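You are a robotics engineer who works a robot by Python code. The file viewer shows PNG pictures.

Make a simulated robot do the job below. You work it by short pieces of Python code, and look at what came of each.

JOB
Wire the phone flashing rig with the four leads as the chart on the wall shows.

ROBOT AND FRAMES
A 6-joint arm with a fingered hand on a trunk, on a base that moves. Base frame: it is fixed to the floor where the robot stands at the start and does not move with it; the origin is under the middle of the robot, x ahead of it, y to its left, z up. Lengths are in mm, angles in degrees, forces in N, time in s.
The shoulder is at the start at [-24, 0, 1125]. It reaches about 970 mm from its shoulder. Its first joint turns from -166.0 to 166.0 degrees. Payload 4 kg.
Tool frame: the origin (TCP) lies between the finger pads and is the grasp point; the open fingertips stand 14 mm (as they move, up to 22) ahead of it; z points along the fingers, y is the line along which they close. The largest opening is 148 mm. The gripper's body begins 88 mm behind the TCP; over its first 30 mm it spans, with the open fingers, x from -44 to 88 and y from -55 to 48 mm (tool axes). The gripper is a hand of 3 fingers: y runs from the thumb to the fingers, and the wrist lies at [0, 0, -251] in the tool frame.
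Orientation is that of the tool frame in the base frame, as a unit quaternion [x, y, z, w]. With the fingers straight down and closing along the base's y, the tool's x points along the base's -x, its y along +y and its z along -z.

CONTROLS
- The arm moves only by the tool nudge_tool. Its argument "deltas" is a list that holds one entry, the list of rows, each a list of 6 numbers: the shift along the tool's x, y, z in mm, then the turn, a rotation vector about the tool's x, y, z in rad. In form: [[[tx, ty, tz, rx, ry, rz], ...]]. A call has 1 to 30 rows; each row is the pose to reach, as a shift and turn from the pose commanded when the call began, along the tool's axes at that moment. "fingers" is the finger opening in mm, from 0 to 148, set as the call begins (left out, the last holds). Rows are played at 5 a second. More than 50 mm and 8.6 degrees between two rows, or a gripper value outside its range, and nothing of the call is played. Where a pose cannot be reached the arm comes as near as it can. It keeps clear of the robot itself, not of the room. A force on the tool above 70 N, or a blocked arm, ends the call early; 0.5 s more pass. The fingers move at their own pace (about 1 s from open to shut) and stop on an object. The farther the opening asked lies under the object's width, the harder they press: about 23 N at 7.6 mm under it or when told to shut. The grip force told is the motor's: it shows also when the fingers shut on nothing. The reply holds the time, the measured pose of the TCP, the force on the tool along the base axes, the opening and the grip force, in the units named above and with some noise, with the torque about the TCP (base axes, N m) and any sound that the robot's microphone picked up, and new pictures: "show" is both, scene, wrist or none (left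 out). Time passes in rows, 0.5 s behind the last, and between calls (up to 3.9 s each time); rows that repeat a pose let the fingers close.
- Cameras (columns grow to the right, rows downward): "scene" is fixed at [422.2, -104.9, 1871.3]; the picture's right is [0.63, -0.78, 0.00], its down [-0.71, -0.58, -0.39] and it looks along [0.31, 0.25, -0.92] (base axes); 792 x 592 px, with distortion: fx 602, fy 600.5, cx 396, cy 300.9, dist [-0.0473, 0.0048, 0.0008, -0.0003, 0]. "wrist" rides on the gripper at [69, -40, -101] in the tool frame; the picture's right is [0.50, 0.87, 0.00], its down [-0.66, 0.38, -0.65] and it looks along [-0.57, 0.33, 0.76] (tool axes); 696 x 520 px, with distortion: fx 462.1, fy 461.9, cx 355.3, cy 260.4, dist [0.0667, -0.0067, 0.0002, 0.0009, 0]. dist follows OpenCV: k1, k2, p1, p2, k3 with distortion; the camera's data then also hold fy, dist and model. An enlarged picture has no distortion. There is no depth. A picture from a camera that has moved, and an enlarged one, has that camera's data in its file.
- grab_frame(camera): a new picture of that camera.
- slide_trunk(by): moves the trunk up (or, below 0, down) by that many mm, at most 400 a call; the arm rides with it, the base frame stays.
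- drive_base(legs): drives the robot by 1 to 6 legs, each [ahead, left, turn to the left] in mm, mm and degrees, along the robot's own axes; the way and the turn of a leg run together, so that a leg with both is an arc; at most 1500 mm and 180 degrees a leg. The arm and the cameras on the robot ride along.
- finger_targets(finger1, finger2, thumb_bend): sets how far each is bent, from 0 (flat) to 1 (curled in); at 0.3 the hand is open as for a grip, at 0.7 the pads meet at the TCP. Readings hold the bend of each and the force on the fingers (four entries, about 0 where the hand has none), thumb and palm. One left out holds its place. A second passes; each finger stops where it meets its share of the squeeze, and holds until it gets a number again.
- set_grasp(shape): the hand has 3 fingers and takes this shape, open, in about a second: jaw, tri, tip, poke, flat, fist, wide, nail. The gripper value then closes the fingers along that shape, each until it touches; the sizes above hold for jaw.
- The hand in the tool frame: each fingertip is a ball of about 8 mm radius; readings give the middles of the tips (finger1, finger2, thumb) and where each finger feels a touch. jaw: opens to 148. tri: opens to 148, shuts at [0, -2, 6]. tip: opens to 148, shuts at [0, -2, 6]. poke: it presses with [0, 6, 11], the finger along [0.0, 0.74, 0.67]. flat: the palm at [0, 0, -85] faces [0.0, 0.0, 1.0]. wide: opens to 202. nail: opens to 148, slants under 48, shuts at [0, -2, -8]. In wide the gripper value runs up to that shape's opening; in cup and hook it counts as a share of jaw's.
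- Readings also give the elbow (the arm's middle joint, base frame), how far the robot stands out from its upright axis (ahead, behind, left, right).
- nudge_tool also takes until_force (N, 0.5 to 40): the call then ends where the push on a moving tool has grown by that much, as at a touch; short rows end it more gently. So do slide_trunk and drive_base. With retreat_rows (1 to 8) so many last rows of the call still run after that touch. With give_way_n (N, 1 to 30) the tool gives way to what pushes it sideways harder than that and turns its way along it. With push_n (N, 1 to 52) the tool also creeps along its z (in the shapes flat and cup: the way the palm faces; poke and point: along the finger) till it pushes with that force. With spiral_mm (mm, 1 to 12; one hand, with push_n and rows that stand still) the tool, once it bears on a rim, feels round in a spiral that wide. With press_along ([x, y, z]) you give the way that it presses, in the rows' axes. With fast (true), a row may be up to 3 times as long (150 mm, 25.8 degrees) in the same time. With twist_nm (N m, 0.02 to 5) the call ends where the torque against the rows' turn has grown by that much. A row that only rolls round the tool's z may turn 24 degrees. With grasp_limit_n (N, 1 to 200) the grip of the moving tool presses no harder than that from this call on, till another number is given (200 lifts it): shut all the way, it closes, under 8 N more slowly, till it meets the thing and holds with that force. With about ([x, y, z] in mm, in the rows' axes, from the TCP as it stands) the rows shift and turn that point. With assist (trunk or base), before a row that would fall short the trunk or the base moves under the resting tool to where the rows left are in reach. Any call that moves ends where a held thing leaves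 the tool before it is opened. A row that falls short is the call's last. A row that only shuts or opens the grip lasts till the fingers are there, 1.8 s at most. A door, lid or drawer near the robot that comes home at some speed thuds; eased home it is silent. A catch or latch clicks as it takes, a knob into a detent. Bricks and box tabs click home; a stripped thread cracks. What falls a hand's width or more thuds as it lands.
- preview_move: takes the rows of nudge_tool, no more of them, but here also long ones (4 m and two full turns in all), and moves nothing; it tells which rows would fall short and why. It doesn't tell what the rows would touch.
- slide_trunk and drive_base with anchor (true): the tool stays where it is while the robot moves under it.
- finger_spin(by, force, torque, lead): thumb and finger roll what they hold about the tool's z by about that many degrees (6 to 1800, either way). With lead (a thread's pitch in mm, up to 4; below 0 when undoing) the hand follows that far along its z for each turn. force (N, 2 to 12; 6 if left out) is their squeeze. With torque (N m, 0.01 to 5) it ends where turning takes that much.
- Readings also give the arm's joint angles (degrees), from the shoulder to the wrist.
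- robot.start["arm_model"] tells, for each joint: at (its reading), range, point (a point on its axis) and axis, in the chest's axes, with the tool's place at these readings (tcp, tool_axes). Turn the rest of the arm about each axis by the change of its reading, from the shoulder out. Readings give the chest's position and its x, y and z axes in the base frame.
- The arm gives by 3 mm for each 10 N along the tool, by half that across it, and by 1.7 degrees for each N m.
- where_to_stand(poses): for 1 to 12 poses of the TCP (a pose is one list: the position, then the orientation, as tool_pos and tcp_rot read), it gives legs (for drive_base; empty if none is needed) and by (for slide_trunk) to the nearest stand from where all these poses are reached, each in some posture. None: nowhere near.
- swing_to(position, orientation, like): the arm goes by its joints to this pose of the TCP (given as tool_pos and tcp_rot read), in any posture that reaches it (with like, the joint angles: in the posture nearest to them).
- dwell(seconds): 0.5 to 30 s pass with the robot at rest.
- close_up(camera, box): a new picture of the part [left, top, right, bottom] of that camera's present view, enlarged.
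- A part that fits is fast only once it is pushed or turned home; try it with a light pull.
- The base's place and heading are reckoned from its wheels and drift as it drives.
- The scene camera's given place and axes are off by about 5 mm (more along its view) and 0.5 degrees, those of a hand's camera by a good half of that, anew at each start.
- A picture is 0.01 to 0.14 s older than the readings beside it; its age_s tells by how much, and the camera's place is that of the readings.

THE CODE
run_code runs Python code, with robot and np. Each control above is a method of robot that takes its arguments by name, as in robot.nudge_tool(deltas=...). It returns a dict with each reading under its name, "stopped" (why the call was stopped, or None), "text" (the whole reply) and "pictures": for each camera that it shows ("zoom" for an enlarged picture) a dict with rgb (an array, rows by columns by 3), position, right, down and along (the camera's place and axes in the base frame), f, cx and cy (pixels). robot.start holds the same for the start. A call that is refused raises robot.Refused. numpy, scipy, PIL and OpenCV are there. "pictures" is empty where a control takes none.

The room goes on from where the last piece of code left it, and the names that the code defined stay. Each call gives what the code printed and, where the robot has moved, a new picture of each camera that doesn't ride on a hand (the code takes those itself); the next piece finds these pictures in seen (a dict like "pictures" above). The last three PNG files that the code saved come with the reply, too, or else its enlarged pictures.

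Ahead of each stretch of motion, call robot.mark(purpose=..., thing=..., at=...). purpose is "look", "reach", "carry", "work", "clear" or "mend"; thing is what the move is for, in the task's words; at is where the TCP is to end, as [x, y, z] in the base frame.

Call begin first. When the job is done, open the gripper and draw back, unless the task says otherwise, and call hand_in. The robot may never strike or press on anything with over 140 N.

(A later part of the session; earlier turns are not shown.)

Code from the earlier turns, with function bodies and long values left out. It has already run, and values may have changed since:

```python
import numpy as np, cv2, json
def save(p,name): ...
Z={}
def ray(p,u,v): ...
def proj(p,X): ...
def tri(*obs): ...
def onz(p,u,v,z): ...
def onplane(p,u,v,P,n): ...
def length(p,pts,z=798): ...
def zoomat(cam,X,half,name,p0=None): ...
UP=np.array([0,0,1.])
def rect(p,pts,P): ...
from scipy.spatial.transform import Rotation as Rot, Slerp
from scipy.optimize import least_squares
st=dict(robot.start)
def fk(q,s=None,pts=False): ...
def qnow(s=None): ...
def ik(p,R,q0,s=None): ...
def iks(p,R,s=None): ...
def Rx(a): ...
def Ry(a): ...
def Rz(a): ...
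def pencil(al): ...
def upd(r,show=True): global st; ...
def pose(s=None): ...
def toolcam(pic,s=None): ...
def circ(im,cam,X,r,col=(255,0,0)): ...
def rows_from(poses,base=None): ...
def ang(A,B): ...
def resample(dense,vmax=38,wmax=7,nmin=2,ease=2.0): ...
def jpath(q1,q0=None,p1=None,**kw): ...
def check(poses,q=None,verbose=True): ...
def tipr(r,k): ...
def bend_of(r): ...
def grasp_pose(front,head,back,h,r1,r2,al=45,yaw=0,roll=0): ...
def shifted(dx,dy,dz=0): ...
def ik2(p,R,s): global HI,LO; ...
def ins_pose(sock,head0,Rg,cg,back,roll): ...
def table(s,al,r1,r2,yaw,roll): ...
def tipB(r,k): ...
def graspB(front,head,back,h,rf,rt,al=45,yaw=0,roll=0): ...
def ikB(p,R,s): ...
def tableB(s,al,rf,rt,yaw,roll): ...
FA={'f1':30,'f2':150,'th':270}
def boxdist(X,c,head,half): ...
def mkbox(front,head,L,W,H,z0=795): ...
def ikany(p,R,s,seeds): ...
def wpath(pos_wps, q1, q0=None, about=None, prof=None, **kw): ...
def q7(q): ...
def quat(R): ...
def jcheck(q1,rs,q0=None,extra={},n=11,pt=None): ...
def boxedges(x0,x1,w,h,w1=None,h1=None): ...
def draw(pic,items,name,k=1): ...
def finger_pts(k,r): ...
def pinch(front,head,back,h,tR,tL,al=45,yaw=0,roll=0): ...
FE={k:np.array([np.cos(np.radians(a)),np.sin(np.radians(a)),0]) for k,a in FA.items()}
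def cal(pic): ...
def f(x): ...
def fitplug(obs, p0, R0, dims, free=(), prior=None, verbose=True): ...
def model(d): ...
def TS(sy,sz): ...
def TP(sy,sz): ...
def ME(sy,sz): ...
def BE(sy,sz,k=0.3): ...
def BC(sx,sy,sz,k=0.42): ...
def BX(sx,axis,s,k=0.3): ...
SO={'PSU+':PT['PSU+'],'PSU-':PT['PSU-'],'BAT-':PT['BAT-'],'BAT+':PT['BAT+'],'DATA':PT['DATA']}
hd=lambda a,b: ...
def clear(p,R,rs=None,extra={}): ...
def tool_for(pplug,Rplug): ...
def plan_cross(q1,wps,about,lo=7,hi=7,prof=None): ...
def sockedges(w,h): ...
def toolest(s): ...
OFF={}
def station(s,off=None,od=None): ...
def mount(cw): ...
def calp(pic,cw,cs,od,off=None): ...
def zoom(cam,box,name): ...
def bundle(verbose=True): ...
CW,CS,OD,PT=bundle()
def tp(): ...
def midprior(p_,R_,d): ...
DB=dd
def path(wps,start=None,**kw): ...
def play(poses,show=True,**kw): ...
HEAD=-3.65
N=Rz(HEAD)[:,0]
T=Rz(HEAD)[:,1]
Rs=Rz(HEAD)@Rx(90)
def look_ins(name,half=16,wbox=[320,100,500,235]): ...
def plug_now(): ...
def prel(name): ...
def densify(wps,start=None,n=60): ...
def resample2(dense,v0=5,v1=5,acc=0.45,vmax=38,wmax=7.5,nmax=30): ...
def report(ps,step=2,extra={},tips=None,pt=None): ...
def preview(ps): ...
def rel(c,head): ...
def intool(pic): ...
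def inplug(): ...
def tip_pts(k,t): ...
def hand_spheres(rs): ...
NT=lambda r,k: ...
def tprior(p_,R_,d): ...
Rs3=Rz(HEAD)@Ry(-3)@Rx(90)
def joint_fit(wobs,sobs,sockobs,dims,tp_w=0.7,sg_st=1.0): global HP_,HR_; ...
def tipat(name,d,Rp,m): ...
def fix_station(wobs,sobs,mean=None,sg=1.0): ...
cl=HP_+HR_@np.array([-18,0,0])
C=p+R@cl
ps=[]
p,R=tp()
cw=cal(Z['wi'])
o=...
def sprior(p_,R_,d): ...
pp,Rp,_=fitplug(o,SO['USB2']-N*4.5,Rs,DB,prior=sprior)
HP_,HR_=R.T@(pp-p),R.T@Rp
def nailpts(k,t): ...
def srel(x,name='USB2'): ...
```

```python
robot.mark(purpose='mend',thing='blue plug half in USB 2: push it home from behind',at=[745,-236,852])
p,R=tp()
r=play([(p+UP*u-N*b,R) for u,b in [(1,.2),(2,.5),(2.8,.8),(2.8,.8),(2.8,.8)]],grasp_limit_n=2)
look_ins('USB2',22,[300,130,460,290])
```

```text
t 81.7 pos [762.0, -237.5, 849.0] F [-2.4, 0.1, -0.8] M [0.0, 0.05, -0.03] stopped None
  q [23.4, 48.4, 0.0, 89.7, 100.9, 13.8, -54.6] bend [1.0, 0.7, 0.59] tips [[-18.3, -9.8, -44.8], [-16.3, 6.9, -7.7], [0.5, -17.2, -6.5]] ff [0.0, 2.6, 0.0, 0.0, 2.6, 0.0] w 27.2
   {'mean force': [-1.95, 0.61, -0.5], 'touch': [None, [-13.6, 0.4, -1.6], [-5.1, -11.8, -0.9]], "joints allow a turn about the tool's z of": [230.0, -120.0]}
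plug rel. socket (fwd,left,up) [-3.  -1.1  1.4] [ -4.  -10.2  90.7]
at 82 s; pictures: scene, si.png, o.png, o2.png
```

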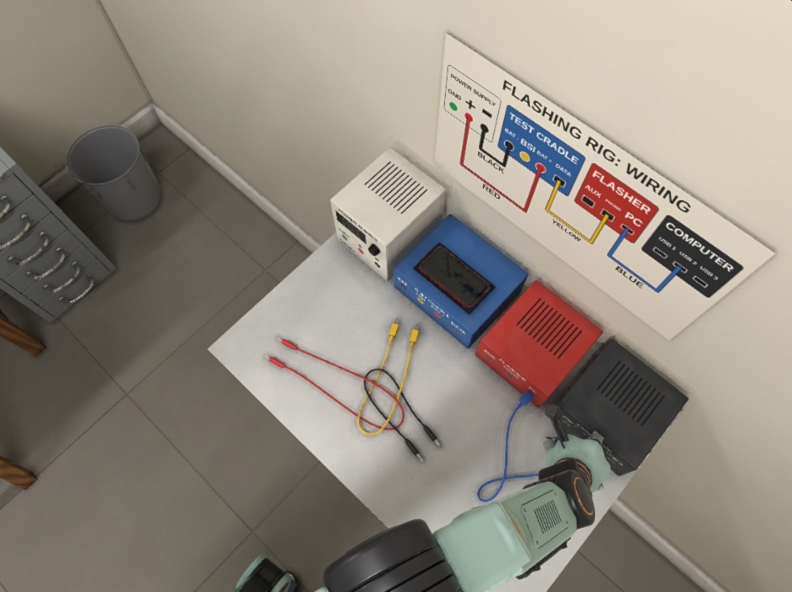

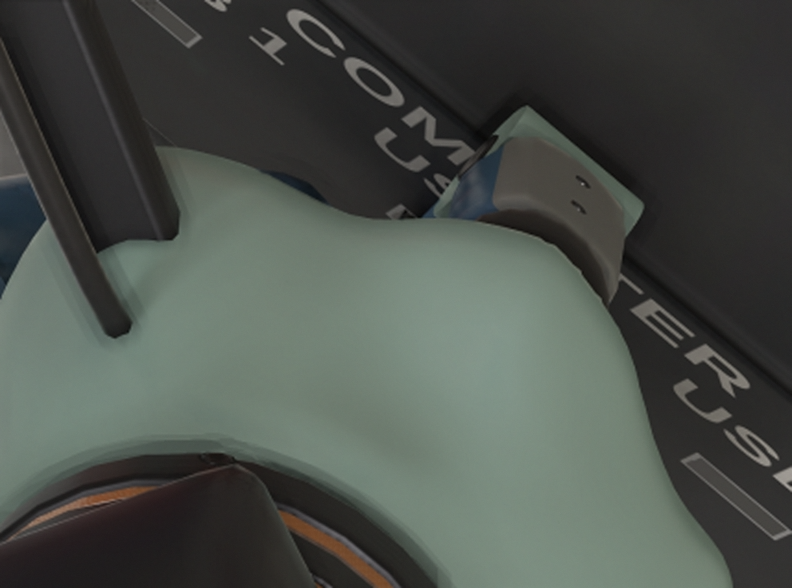

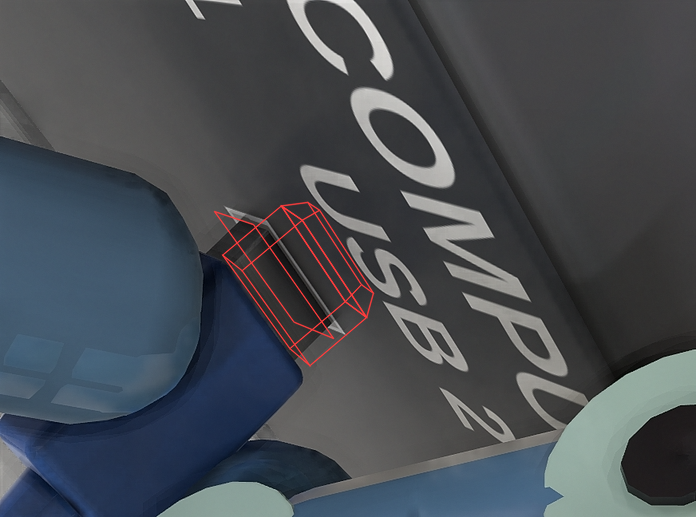

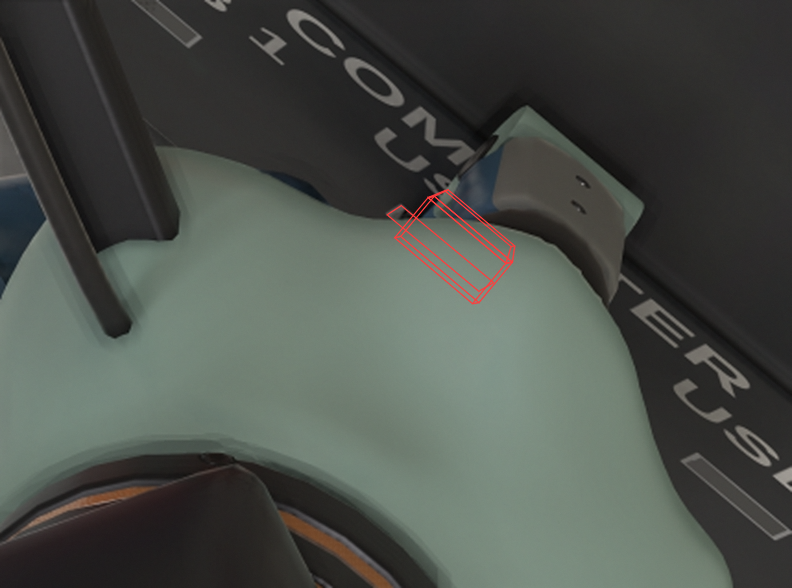

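```python
p,R=tp()
r=play([(p-UP*u-N*b,R) for u,b in [(0,0),(.3,.8),(1,2),(1.6,3.2),(2,4.2),(2,4.2)]],grasp_limit_n=1)
look_ins('USB2',22,[300,130,460,290])
```

```text
t 83.0 pos [758.4, -238.3, 847.0] F [1.8, 0.3, 0.5] M [0.02, -0.05, -0.01] stopped None
  q [23.5, 48.3, 0.0, 90.5, 103.3, 14.0, -57.2] bend [1.0, 0.7, 0.58] tips [[-18.3, -9.8, -44.8], [-14.5, 8.1, -6.9], [0.5, -17.2, -6.5]] ff [0.1, 1.5, 0.1, 0.0, 1.9, 0.0] w 27.1
   {'touch': [None, [-12.7, 0.6, -0.2], [-5.2, -12.1, 0.3]], "joints allow a turn about the tool's z of": [230.0, -110.0]}
plug rel. socket (fwd,left,up) [-6.7 -1.3 -0.6] [ -4.  -10.2  90.8]
at 83 s; pictures: scene, si.png, o.png, o2.png
```

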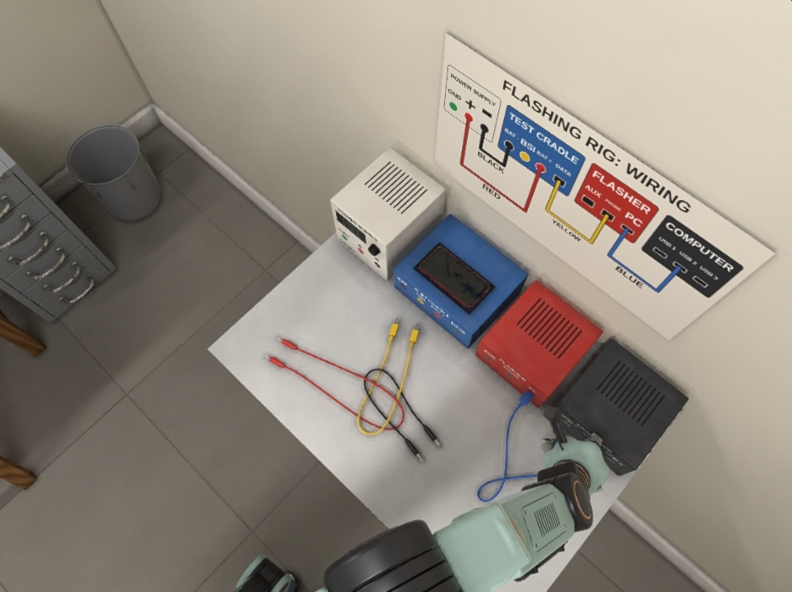

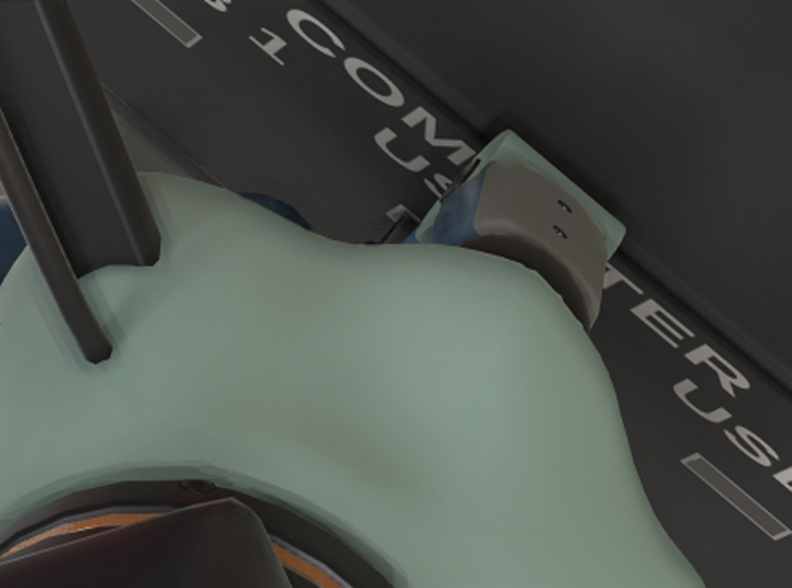

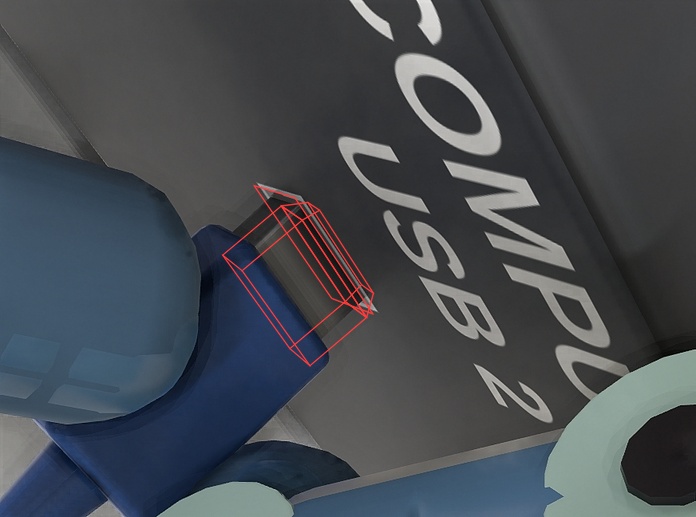

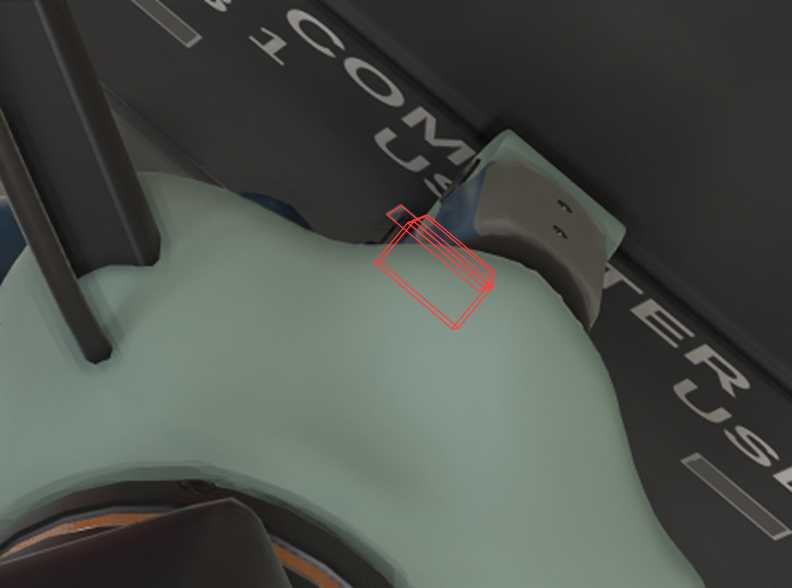

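```python
p,R=tp()
r=play([(p-UP*b*0.08-N*b,R) for b in [1.5,3.5,5.5,7.5]],grasp_limit_n=1)
look_ins('USB2',22,[300,130,460,290])
```

```text
t 84.3 pos [751.0, -237.6, 848.1] F [1.7, 0.6, -0.1] M [0.01, -0.04, 0.02] stopped None
  q [23.8, 47.6, 0.0, 92.3, 107.5, 14.5, -61.8] bend [1.0, 0.7, 0.58] tips [[-18.3, -9.8, -44.8], [-14.5, 8.1, -6.9], [0.5, -17.2, -6.5]] ff [0.1, 1.5, 0.0, 0.0, 1.6, 0.0] w 27.1
   {'touch': [None, [-13.5, 1.4, 0.3], [-4.4, -12.8, -0.6]], "joints allow a turn about the tool's z of": [230.0, -110.0]}
plug rel. socket (fwd,left,up) [-14.5  -1.3   0.2] [ -3.9 -10.2  90.7]
at 84 s; pictures: scene, si.png, o.png, o2.png
```

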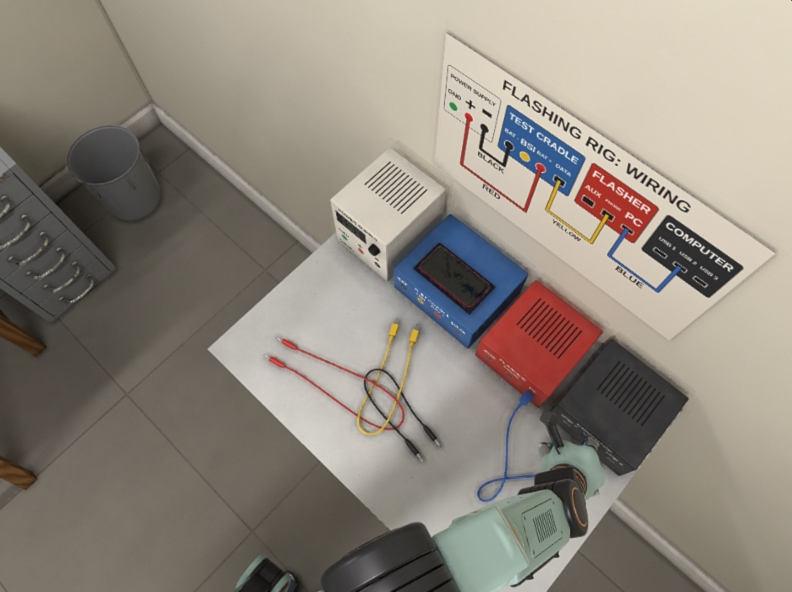

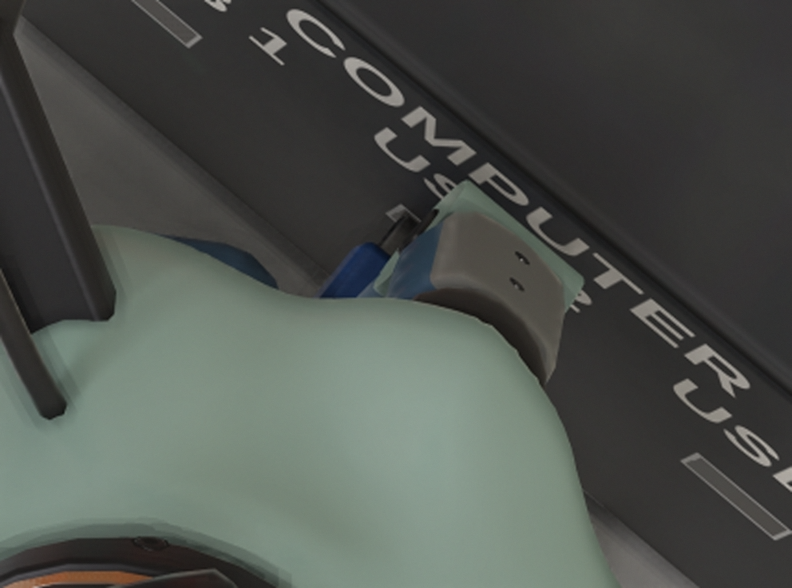

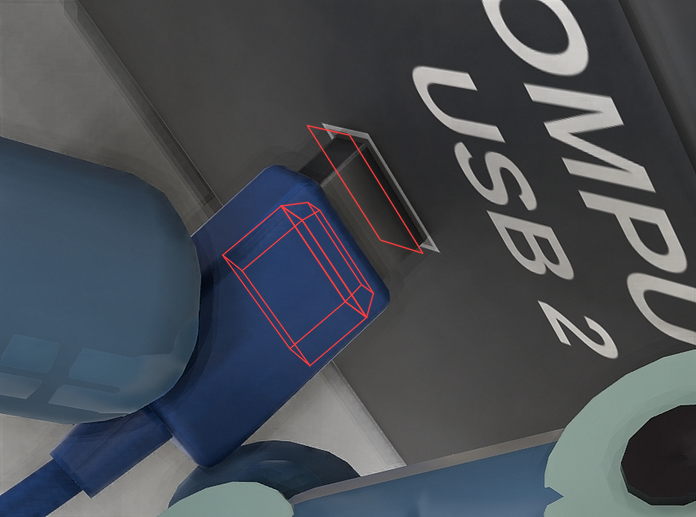

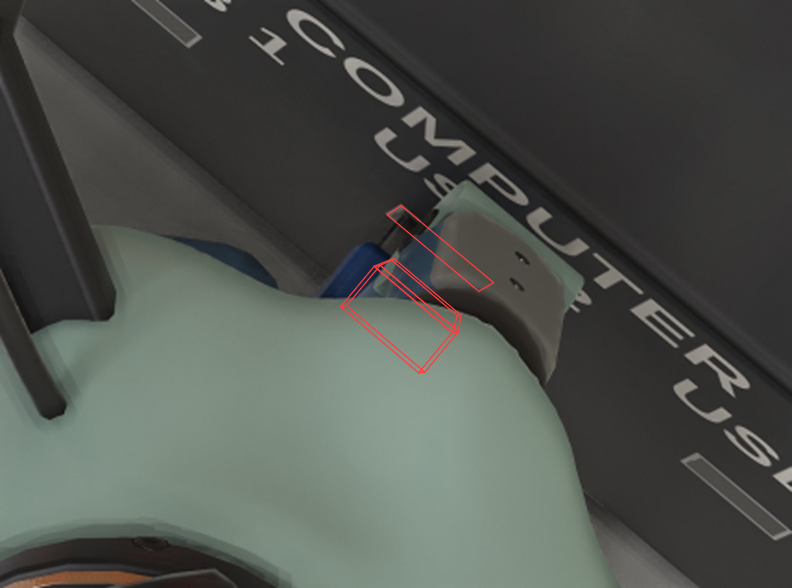

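```python
p,R=tp()
r=play([(p-UP*b*0.1-N*b,R) for b in [1.5,3.5,5.5,7.5,9.5,11,11]],grasp_limit_n=1)
look_ins('USB2',22,[300,110,480,290])
```

```text
t 85.6 pos [743.3, -235.4, 845.0] F [0.6, -0.1, 0.0] M [0.0, -0.01, 0.0] stopped stopped in row 5: the held thing left the tool; the commanded pose is now the measured one
  q [24.0, 47.1, 0.0, 93.9, 110.9, 15.0, -65.4] bend [1.0, 0.71, 0.59] tips [[-18.3, -9.8, -44.8], [-15.0, 6.4, -7.9], [0.1, -16.5, -7.4]] ff [0.0, 0.0, 0.0, 0.1, 0.1, 0.0] w 26.1
   {"joints allow a turn about the tool's z of": [240.0, -110.0], 'stopped in row 5': 'the held thing left the tool; the commanded pose is now the measured one'}
plug rel. socket (fwd,left,up) [-21.7  -0.4  -2. ] [ -4.  -10.2  90.8]
at 86 s; pictures: scene, si.png, o.png, o2.png
```

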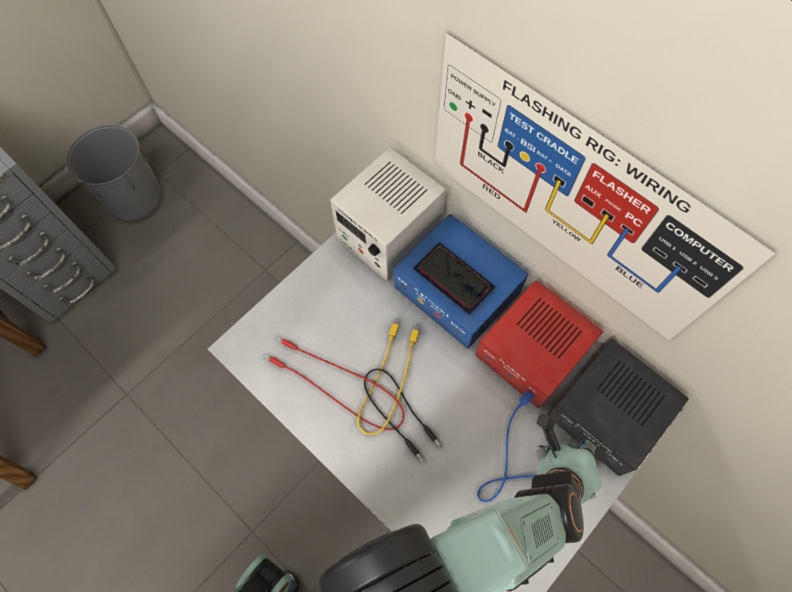

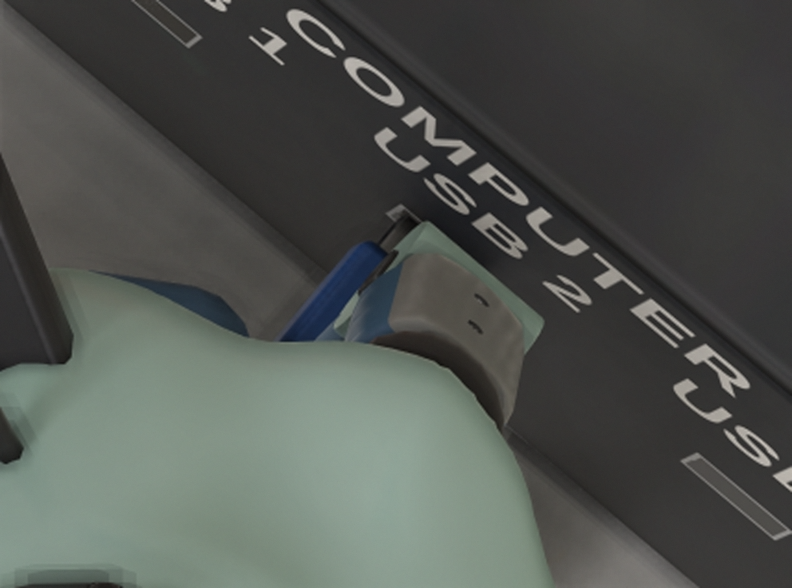

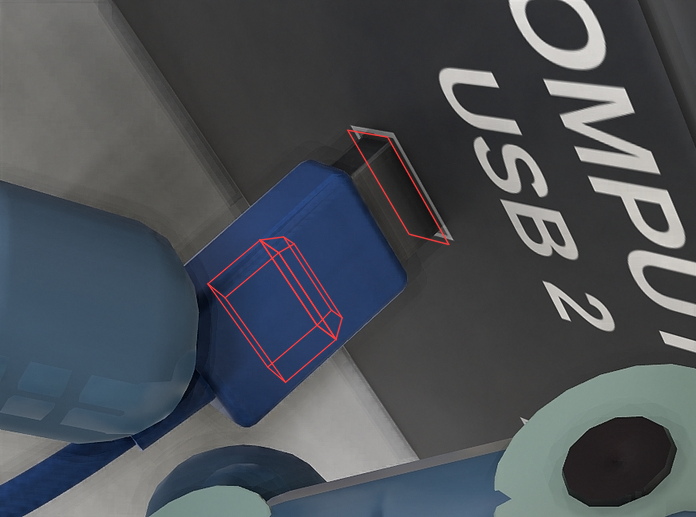

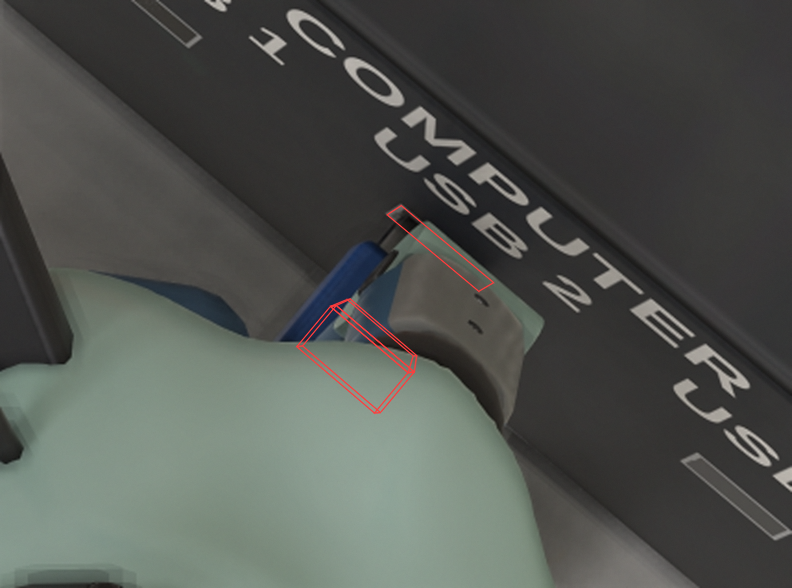

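```python
p,R=tp()
r=play([(p-UP*b*0.5-N*b,R) for b in [1.5,3,4,4]],grasp_limit_n=200)
look_ins('USB2',22,[300,110,480,290])
```

```text
t 86.5 pos [739.5, -235.3, 845.0] F [-0.4, -0.5, 0.2] M [-0.02, -0.01, 0.01] stopped None
  q [24.1, 46.9, 0.0, 94.7, 112.9, 15.2, -67.5] bend [1.0, 0.71, 0.59] tips [[-18.3, -9.8, -44.8], [-15.0, 6.4, -7.9], [0.1, -16.5, -7.4]] ff [0.0, 0.0, 0.0, 0.0, 0.0, 0.1] w 26.1
   {"joints allow a turn about the tool's z of": [240.0, -100.0]}
plug rel. socket (fwd,left,up) [-25.7  -0.2  -2.6] [ -4.  -10.2  90.8]
at 87 s; pictures: scene, si.png, o.png, o2.png
```

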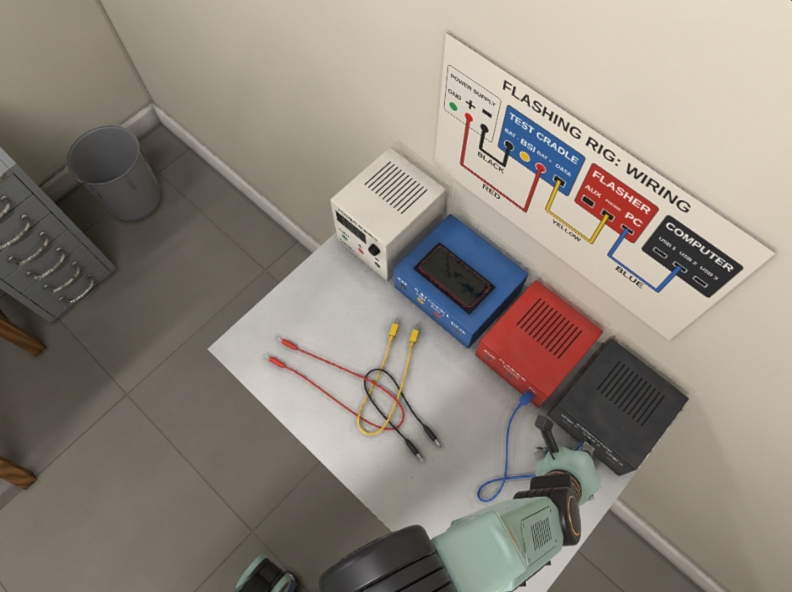

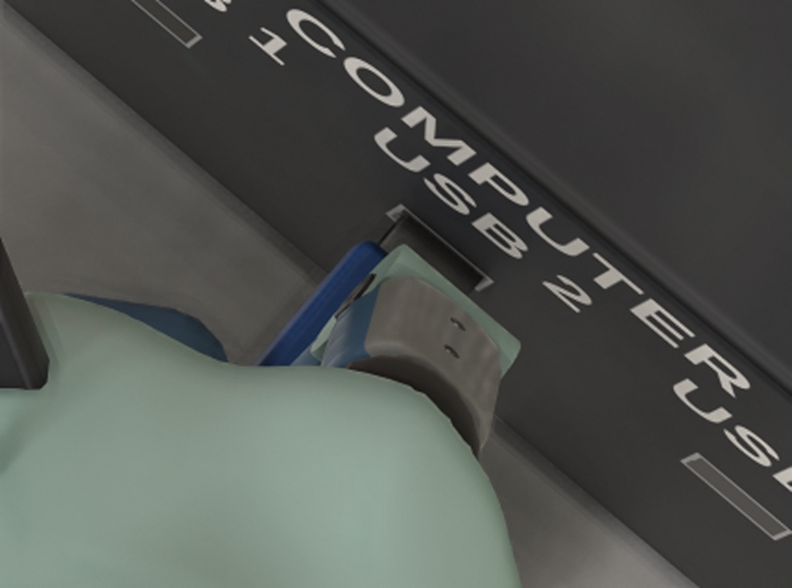

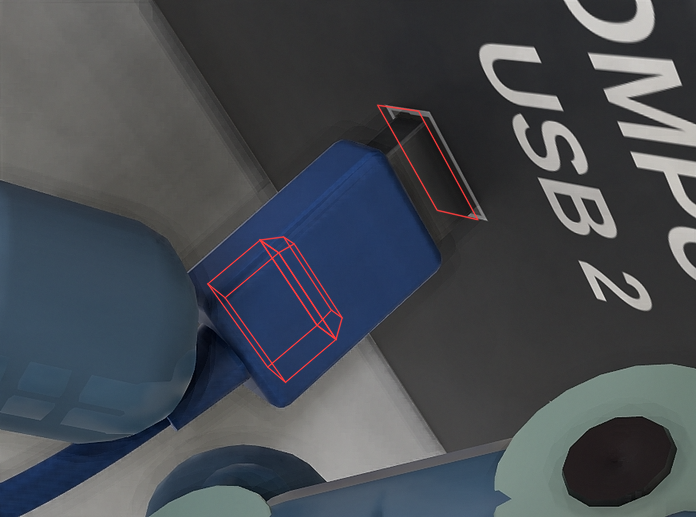

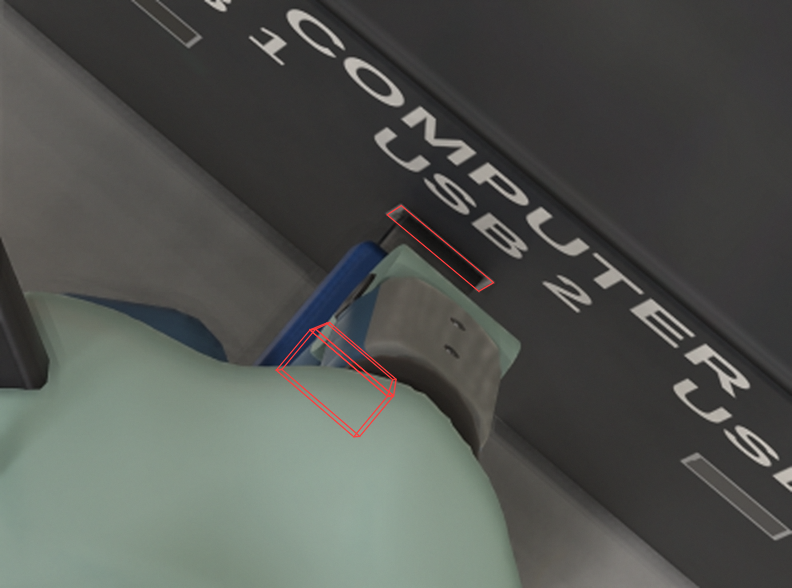

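```python
fix_station([(Z['wi'],SO['USB2'],(437,163))],[],sg=1.0)
p,R=tp(); cw=cal(Z['wi']); cs=cal(Z['si'])
o=[(cw,'ln',BX(1,'z',1),(388,160),.2),(cw,'ln',BX(1,'z',1),(438,247),.2),(cw,'ln',BE(1,1),(436,272),.15),(cw,'ln',BE(1,1),(295,400),.15),(cw,'ln',BE(-1,-1),(333,144),.15),(cw,'ln',BE(-1,-1),(191,269),.15),(cw,'pt',BC(-1,1,1),(281,405),.3),
(cw,'ln',ME(1,-1),(388,155),.3),(cw,'ln',ME(1,-1),(425,122),.3),(cw,'pt',lambda d:(-d['L']-10,0,0),(165,415),1.5),(cs,'ln',BE(1,-1),(358,244),.3),(cs,'ln',BE(1,-1),(258,364),.3),(cs,'pt',BC(1,1,-1),(368,242),.4)]
pp,Rp,_=fitplug(o,SO['USB2']-N*5,Rs,DB,prior=sprior); print(Rz(-HEAD)@(pp-SO['USB2']),'rear',Rz(-HEAD)@(pp-Rp[:,0]*23.2-SO['USB2']))
draw(cw,[(model(DB),pp,Rp)],'o.png'); HP_,HR_=R.T@(pp-p),R.T@Rp; inplug()
def nailpts(k,t,hw=3.5):
    P=tip_pts(k,t); a=P[3]-P[2]; a/=np.linalg.norm(a); l=np.cross(UP,FE[k]); b=np.cross(a,l); b*=np.sign(b[2]); return [P[3]+7.5*a+5.5*b+s*hw*l for s in(1,-1)]
pl=lambda x:(HR_.T@(np.array(x)-HP_)).round(1).tolist()
for k,t in [('f2',st['fingertips'][1]),('th',st['fingertips'][2]),('f2',NT(11,'f2')),('th',NT(11,'th')),('f2',tipB(10,'f2')),('th',[0,-10,-1])]: print(k,pl(t),[pl(x) for x in nailpts(k,t)])
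for al in (0,8,16):
  Rn=Rot.from_rotvec(-T*np.radians(al)).as_matrix()@R; c_=(NT(11,'f2')+NT(11,'th'))/2
  print(al,[clear(SO['USB2']-N*d+UP*1-Rn@c_,Rn,[NT(11,k) for k in FA]) for d in (36,30)])
```

```text
station offset [-0.51, 0.45, -0.6] [-0.5  0.4 -0.6 -0.1 -0. ]
res [ 0.4 -1.   1.   0.5 -1.1 -1.7  1.3  1.   0.5  0.4 -0.7 -0.1  1.5  1.2
 -0.1 -0.9  0.2  0.5  0.6] 
sd [0.2 0.2 0.2 1.4 0.7 1.1] 
p [ 761.4 -237.5  841.1] yaw,pitch,roll [-4.6 -6.8 91.8] {}
[-5.6  0.2 -0.5] rear [-28.7   0.5  -3.3]
tips [[-63.5, 32.7, -1.2], [-34.7, 7.6, 12.1], [-33.2, 7.0, -15.3]] touch [] tool z [0.53, -0.85, 0.03]
f2 [-34.7, 7.6, 12.1] [[-31.1, 0.4, 6.2], [-25.9, 3.8, 9.5]]
th [-33.2, 7.0, -15.3] [[-24.3, 3.2, -12.7], [-29.5, 0.2, -9.1]]
f2 [-31.1, 9.8, 8.4] [[-27.4, 3.0, 2.3], [-22.2, 6.3, 5.6]]
th [-31.2, 9.1, -10.6] [[-22.3, 5.8, -7.6], [-27.4, 2.7, -4.0]]
f2 [-23.3, -1.8, 8.0] [[-20.2, -10.7, 4.7], [-15.0, -7.4, 8.1]]
th [-27.1, 3.4, -9.5] [[-18.4, -1.1, -7.9], [-23.5, -4.2, -4.2]]
0 [{'table': [(31.1, 'thmid1.0'), (31.7, 'f2mid1.0'), (32.2, 'thdist0.0'), (32.8, 'f2dist0.0')], 'comp': (0.5, 'f1mid1.0')}, {'table': [(31.1, 'thmid1.0'), (31.7, 'f2mid1.0'), (32.2, 'thdist0.0'), (32.8, 'f2dist0.0')], 'comp': (-5.5, 'f1mid1.0')}]
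8 [{'table': [(29.4, 'thmid1.0'), (29.8, 'f2mid1.0'), (30.5, 'thdist0.0'), (30.9, 'f2dist0.0')], 'comp': (4.9, 'f1mid1.0')}, {'table': [(29.4, 'thmid1.0'), (29.8, 'f2mid1.0'), (30.5, 'thdist0.0'), (30.9, 'f2dist0.0')], 'comp': (-1.1, 'f1mid1.0')}]
16 [{'table': [(27.7, 'thmid1.0'), (28.0, 'f2mid1.0'), (28.8, 'thdist0.0'), (29.1, 'f2dist0.0')], 'comp': (9.7, 'f1mid1.0')}, {'table': [(27.7, 'thmid1.0'), (28.0, 'f2mid1.0'), (28.8, 'thdist0.0'), (29.1, 'f2dist0.0')], 'comp': (3.7, 'f1mid1.0')}]
at 87 s; pictures: o.png
```

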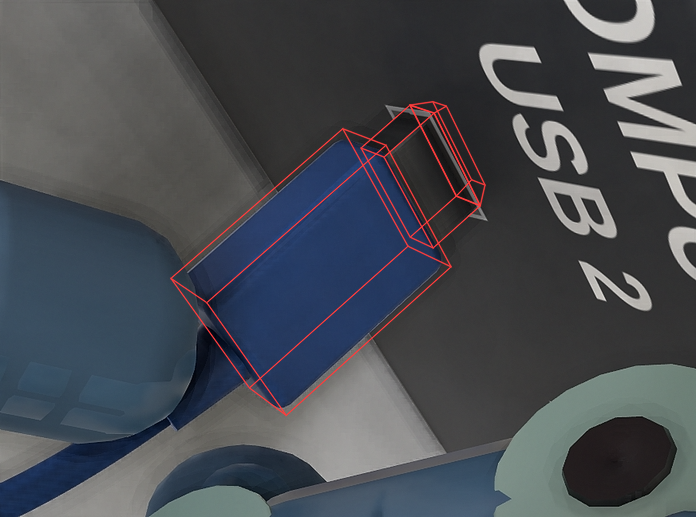

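```python
c_=(NT(10,'f2')+NT(10,'th'))/2
_,Rn,_=pinch(SO['USB2'],HEAD,0,0,NT(10,'f2'),NT(10,'th'),55,0,0)
X=pp+Rp@np.array([-38,1.5,0])
ps=resample2(densify([(X-Rn@c_,Rn)]),v0=8,v1=8); ps+=[ps[-1]]*max(0,9-len(ps)); report(ps,3,tips=[NT(10,k) for k in FA]); preview(ps)
print(ikany(SO['USB2']-N*30-Rn@c_,Rn,st,[check(ps,verbose=False)]))
```

```text
0 [ 738. -235.  843.] [ 24.  47.  96. 122.  17. -76.] 0 (34.2, 'thmid1.0') {'comp': (4.4, 'f1mid1.0')}
3 [ 734. -235.  839.] [  26.   49.  102.  143.   32. -100.] 0 (26.4, 'thmid1.0') {'comp': (14.0, 'f1mid1.0')}
6 [ 733. -235.  838.] [  26.   51.  103.  147.   39. -104.] 0 (23.1, 'f2mid1.0') {'comp': (18.1, 'f1mid1.0')}
8 [ 733. -235.  838.] [  26.   51.  103.  147.   39. -104.] 0 (23.1, 'f2mid1.0') {'comp': (18.1, 'f1mid1.0')}
9 every row is in reach
[([26, 51, 101, 146, 37, -102], 0)]
at 87 s; pictures: scene
```

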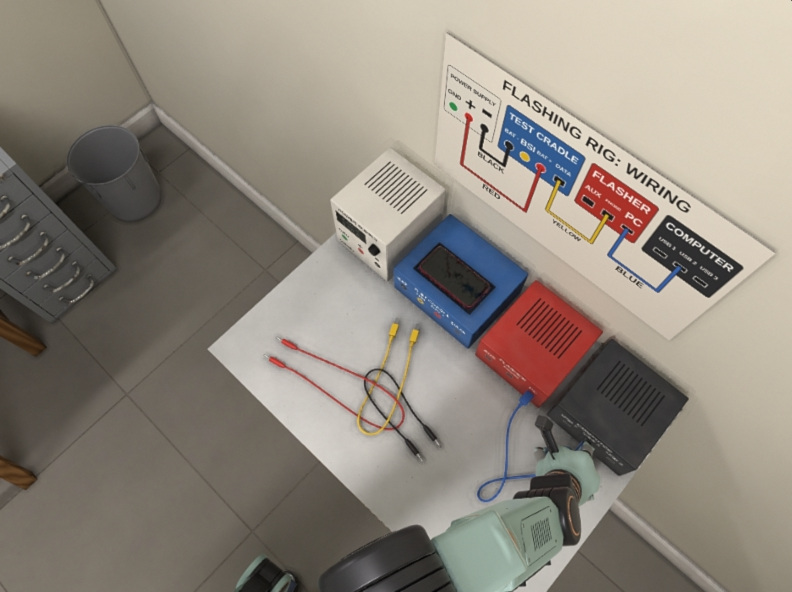

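```python
ps=resample2(densify([(X-Rn@c_,Rn)]),v0=12,v1=12)
r=play(ps)
p,R=tp()
r=play([(p,R)]*5,fingers=4)
look_ins('USB2',22,[270,110,480,320])
p,R=tp(); HP_,HR_=R.T@(pp-p),R.T@Rp; inplug()
```

```text
t 88.0 pos [733.7, -235.3, 837.6] F [0.6, -0.5, -0.6] M [-0.01, 0.02, 0.0] stopped None
  q [26.3, 50.6, 0.0, 103.0, 147.0, 39.0, -103.9] bend [1.0, 0.71, 0.59] tips [[-18.3, -9.8, -44.8], [-15.0, 6.4, -7.9], [0.1, -16.5, -7.4]] ff [0.1, 0.0, 0.0, 0.1, 0.0, 0.0] w 26.1
   {"joints allow a turn about the tool's z of": [270.0, -70.0]}
t 89.4 pos [733.8, -235.4, 837.6] F [1.2, 0.5, 0.8] M [0.0, -0.01, 0.02] stopped None
  q [26.3, 50.6, 0.0, 103.0, 147.0, 39.1, -103.8] bend [0.74, 0.73, 0.62] tips [[7.8, 5.4, -7.7], [-8.8, 4.7, -8.2], [-0.4, -10.0, -7.4]] ff [0.1, 0.1, 0.0, 0.1, 0.1, 0.0] w 4.2
   {'mean force': [-0.07, 0.01, -0.38], "joints allow a turn about the tool's z of": [270.0, -70.0]}
plug rel. socket (fwd,left,up) [-11.2  -0.2  -0.1] [ -3.9 -23.2  92.2]
tips [[-27.8, 12.3, 0.3], [-37.8, 1.9, 8.5], [-37.6, 0.8, -8.4]] touch [] tool z [0.75, -0.67, 0.01]
at 89 s; pictures: scene, si.png, o.png, o2.png
```

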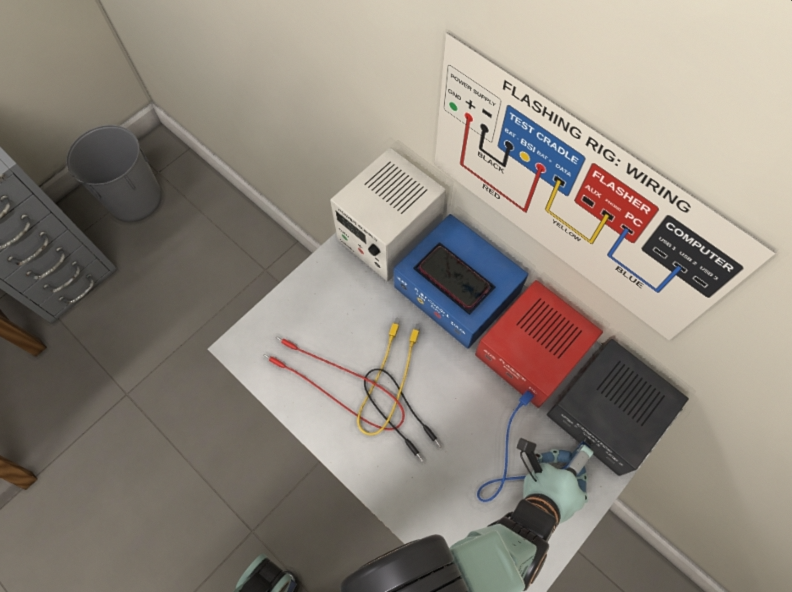

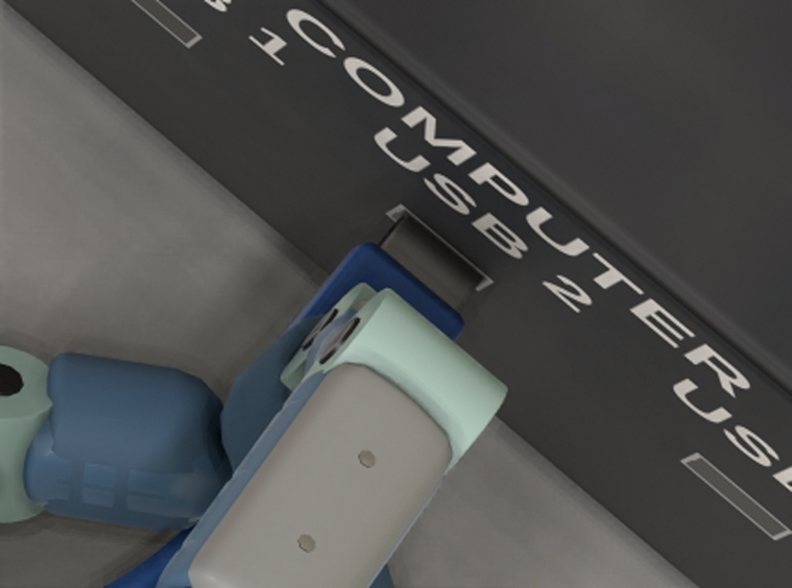

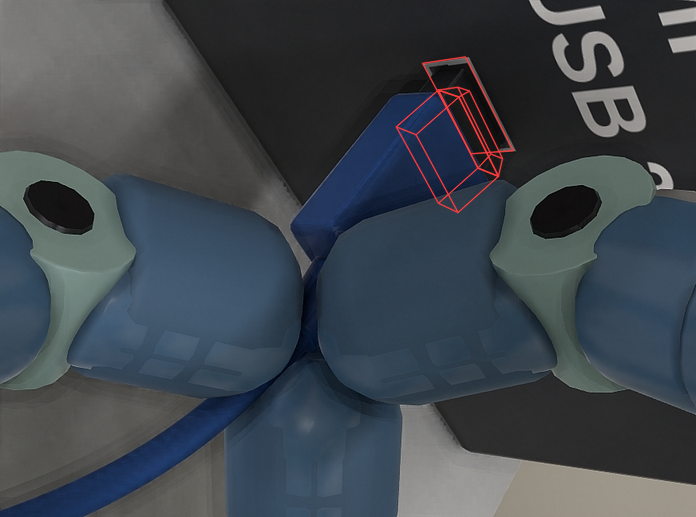

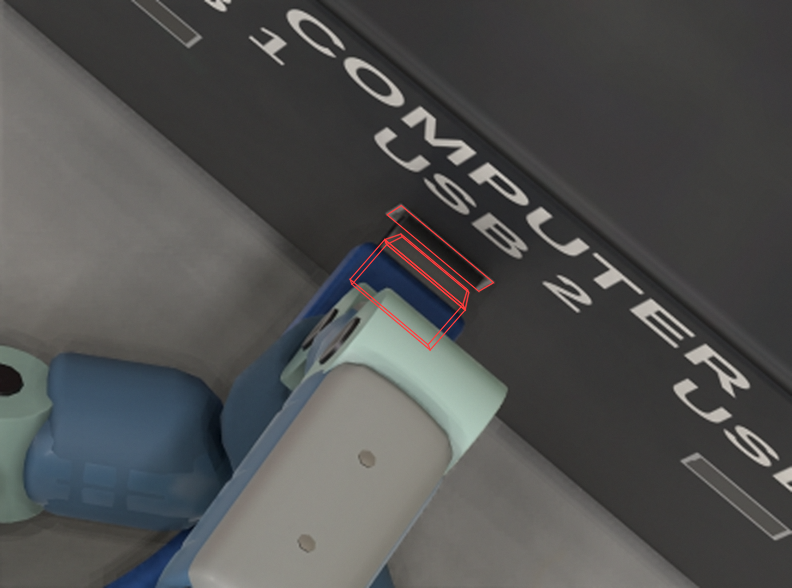

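```python
robot.mark(purpose='work',thing='blue plug into computer USB 2',at=[746,-236,841])
p,R=tp()
ps=[(p+N*d+UP*u,R) for d,u in zip([2,4,5.5,7,8.5,10,11.5,13,14.5,16],[.3,.8,1.5,2.2,2.8,3.3,3.7,3.9,4,4])]
r=play(ps,until_force=16)
look_ins('USB2',22,[270,110,480,320])
```

```text
t 91.8 pos [744.8, -236.8, 840.9] F [-11.2, 1.9, 0.0] M [-0.02, -0.03, -0.02] stopped None
  q [25.8, 50.9, 0.0, 100.7, 146.2, 37.0, -102.3] bend [0.74, 0.73, 0.63] tips [[9.0, 4.2, -9.5], [-8.8, 4.7, -8.2], [-0.4, -10.0, -7.4]] ff [0.0, 5.3, 0.0, 0.1, 6.3, 0.0] w 4.7
   {'touch': [None, [-2.8, 4.0, -3.0], [1.2, -4.8, -4.7]], "joints allow a turn about the tool's z of": [270.0, -70.0], 'heard': 'snap'}
plug rel. socket (fwd,left,up) [ 5.2 -0.8  2.6] [-4.6 -6.6 91.8]
at 92 s; pictures: scene, si.png, o.png, o2.png
```

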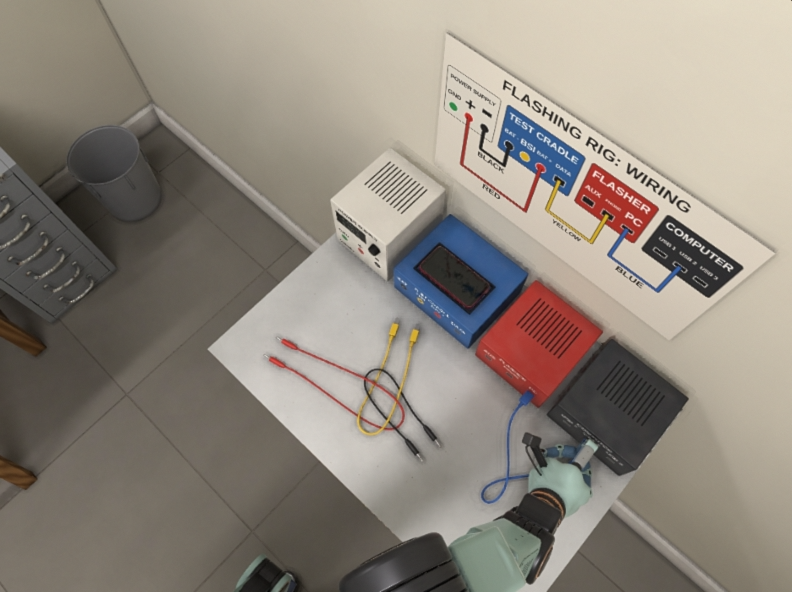

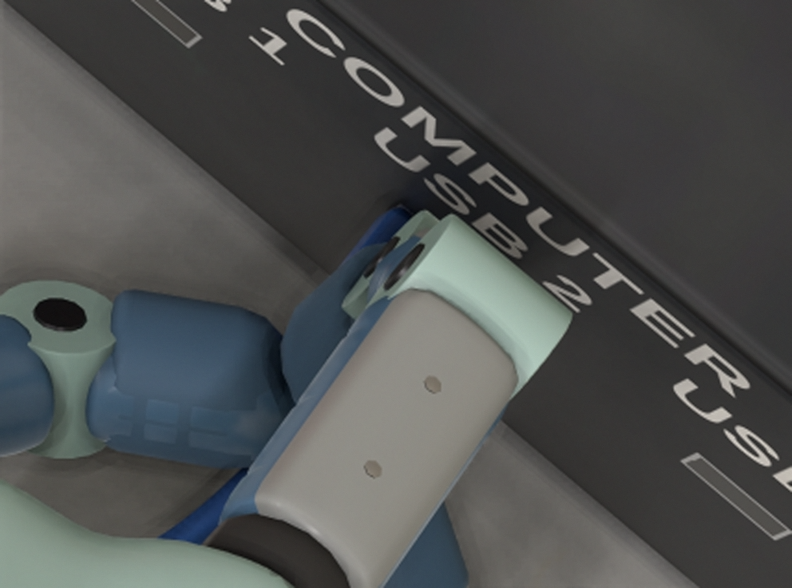

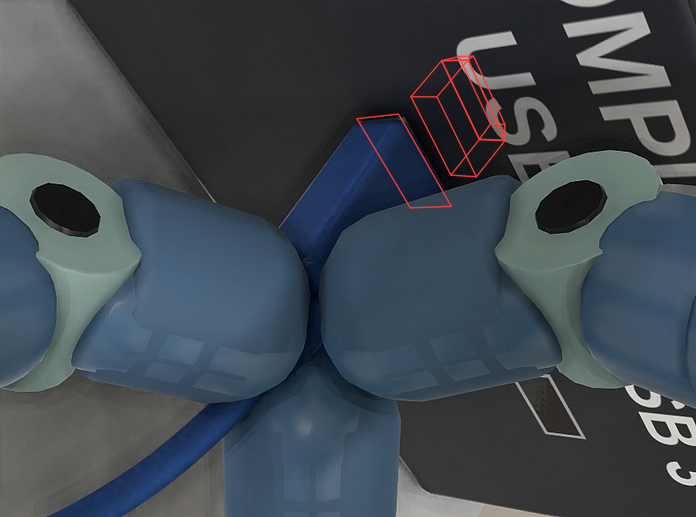

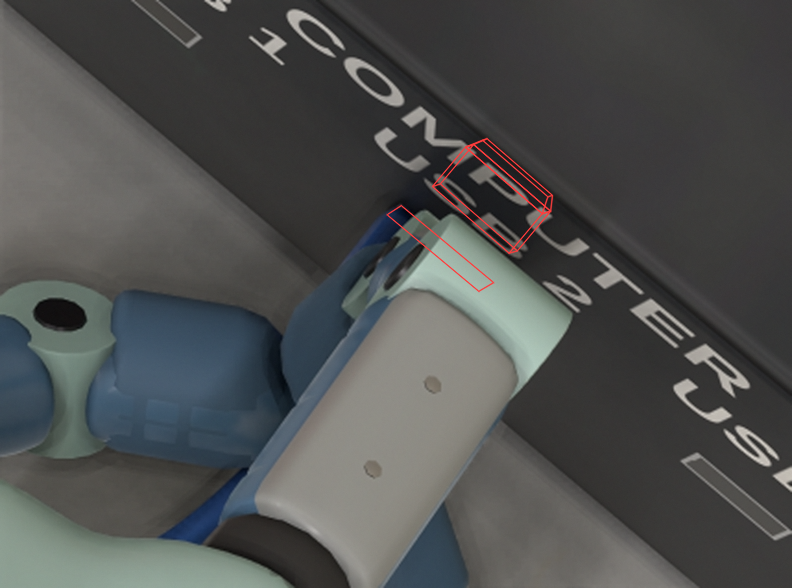

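```python
s=zoom('scene',[370,300,450,360],'s_yel2'); c=cal(s)
YH=815
def yplug(pts):
    P=[onz(c,u,v,YH-.5) for u,v in pts]; fr=(P[0]+P[1])/2; re=(P[2]+P[3])/2
    h=np.degrees(np.arctan2(*(fr-re)[1::-1])); print(fr,re,h,np.linalg.norm(fr-re),np.linalg.norm(P[0]-P[1])); return np.array([fr[0],fr[1],807.5]),h
y1,hy1=yplug([(230,226),(282,239),(192,331),(244,349)]); y2,hy2=yplug([(428,286),(480,298),(391,392),(444,410)])
DY=dict(L=23.5,W=11,H=15,w=7.8,h=11.6,m=12.5,t=2,i=1)
draw(c,[(model(DY),y1,Rz(hy1)),(model(DY),y2,Rz(hy2))],'o.png')
wy=cal(Z['w1_cradle']); draw(wy,[(model(DY),y1,Rz(hy1)),(model(DY),y2,Rz(hy2))],'o2.png')
TUCK={'f1':[-18.3,-10,-45],'f2':[18.3,-10,-45]}
tL,tR=tipB(10,'f1'),np.array([0,-21.3,-1.]); tipsC=[tL,TUCK['f2'],tR]
for al,roll in [(42,-3),(38,-3),(42,-6)]:
    pg,Rg,cg=pinch(y2,hy2,18,810.5,tR,tL,al,0,roll)
    print(al,roll,'pick',clear(pg,Rg,tipsC,{'Y1':mkbox(y1,hy1,-23.5,11,15,800),'Y1r':mkbox(y1,hy1,-34,6.5,11,800)}),ikany(pg,Rg,st,[[-10,50,107,-50,-38,-30]]))
    Ri=Rz(HEAD)@Rx(-90)@Rz(-hy2)@Rg; pi=SO['PHONE']-N*15.5+T*2-Ri@cg
    print('  ins',Ri[:,2].round(2).tolist(),clear(pi,Ri,[[5.3,11.3,5.8],TUCK['f2'],[0,-10,-1]],{'P1':mkbox(SO['PC'],HEAD,-34,16,8,837.6)}),ikany(pi,Ri,st,[[-10,70,70,-115,65,-30]]))
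```

```text
[736.5 157.1 814.5] [715.  148.9 814.5] 20.765335699837486 23.041609422731746 10.314287450889807
[750.8 120.1 814.5] [729.2 111.8 814.5] 20.907468411594326 23.141018917522043 10.182616102363962
42 -3 pick {'table': [(1.1, 'f1dist1.0'), (2.5, 'thdist1.0'), (4.2, 'thmid1.0'), (4.9, 'f1mid1.0')], 'Y1': (7.0, 'f1dist0.4'), 'Y1r': (4.1, 'f1mid1.0')} [([-1, 49, 100, -64, -27, -28], 0)]
  ins [0.6, -0.77, -0.21] {'table': [(-1.7, 'f1prox1.0'), (-0.7, 'f1mid0.0'), (4.1, 'f1dist0.0'), (8.1, 'body-95')], 'cradle': (21.3, 'f2prox0.6'), 'flasher': (3.5, 'f1dist1.0')} [([-14, 67, 83, -108, 71, -7], 0)]
38 -3 pick {'table': [(1.1, 'f1dist1.0'), (2.5, 'thdist1.0'), (4.8, 'thmid1.0'), (6.4, 'f1mid1.0')], 'Y1': (6.9, 'f1dist0.4'), 'Y1r': (4.4, 'f1mid1.0')} [([-2, 48, 97, -76, -23, -15], 0)]
  ins [0.55, -0.81, -0.2] {'table': [(-1.9, 'f1prox1.0'), (-0.9, 'f1mid0.0'), (4.0, 'f1dist0.0'), (7.9, 'body-95')], 'cradle': (16.3, 'f2prox0.6'), 'flasher': (3.2, 'f1dist1.0')} [([-15, 68, 79, -103, 73, -10], 0)]
42 -6 pick {'table': [(0.3, 'f1dist1.0'), (3.3, 'thdist1.0'), (3.6, 'f1mid1.0'), (6.0, 'thmid1.0')], 'Y1': (7.0, 'f1dist0.4'), 'Y1r': (3.6, 'f1mid1.0')} [([-2, 48, 100, -59, -25, -34], 0)]
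  ins [0.6, -0.78, -0.17] {'table': [(-2.9, 'f1prox1.0'), (-1.9, 'f1mid0.0'), (3.7, 'f1dist0.0'), (3.8, 'body-95')], 'cradle': (21.4, 'f2prox0.6'), 'flasher': (3.5, 'f1dist1.0')} [([-14, 68, 82, -109, 74, -8], 0)]
at 92 s; pictures: s_yel2.png, o.png, o2.png
```

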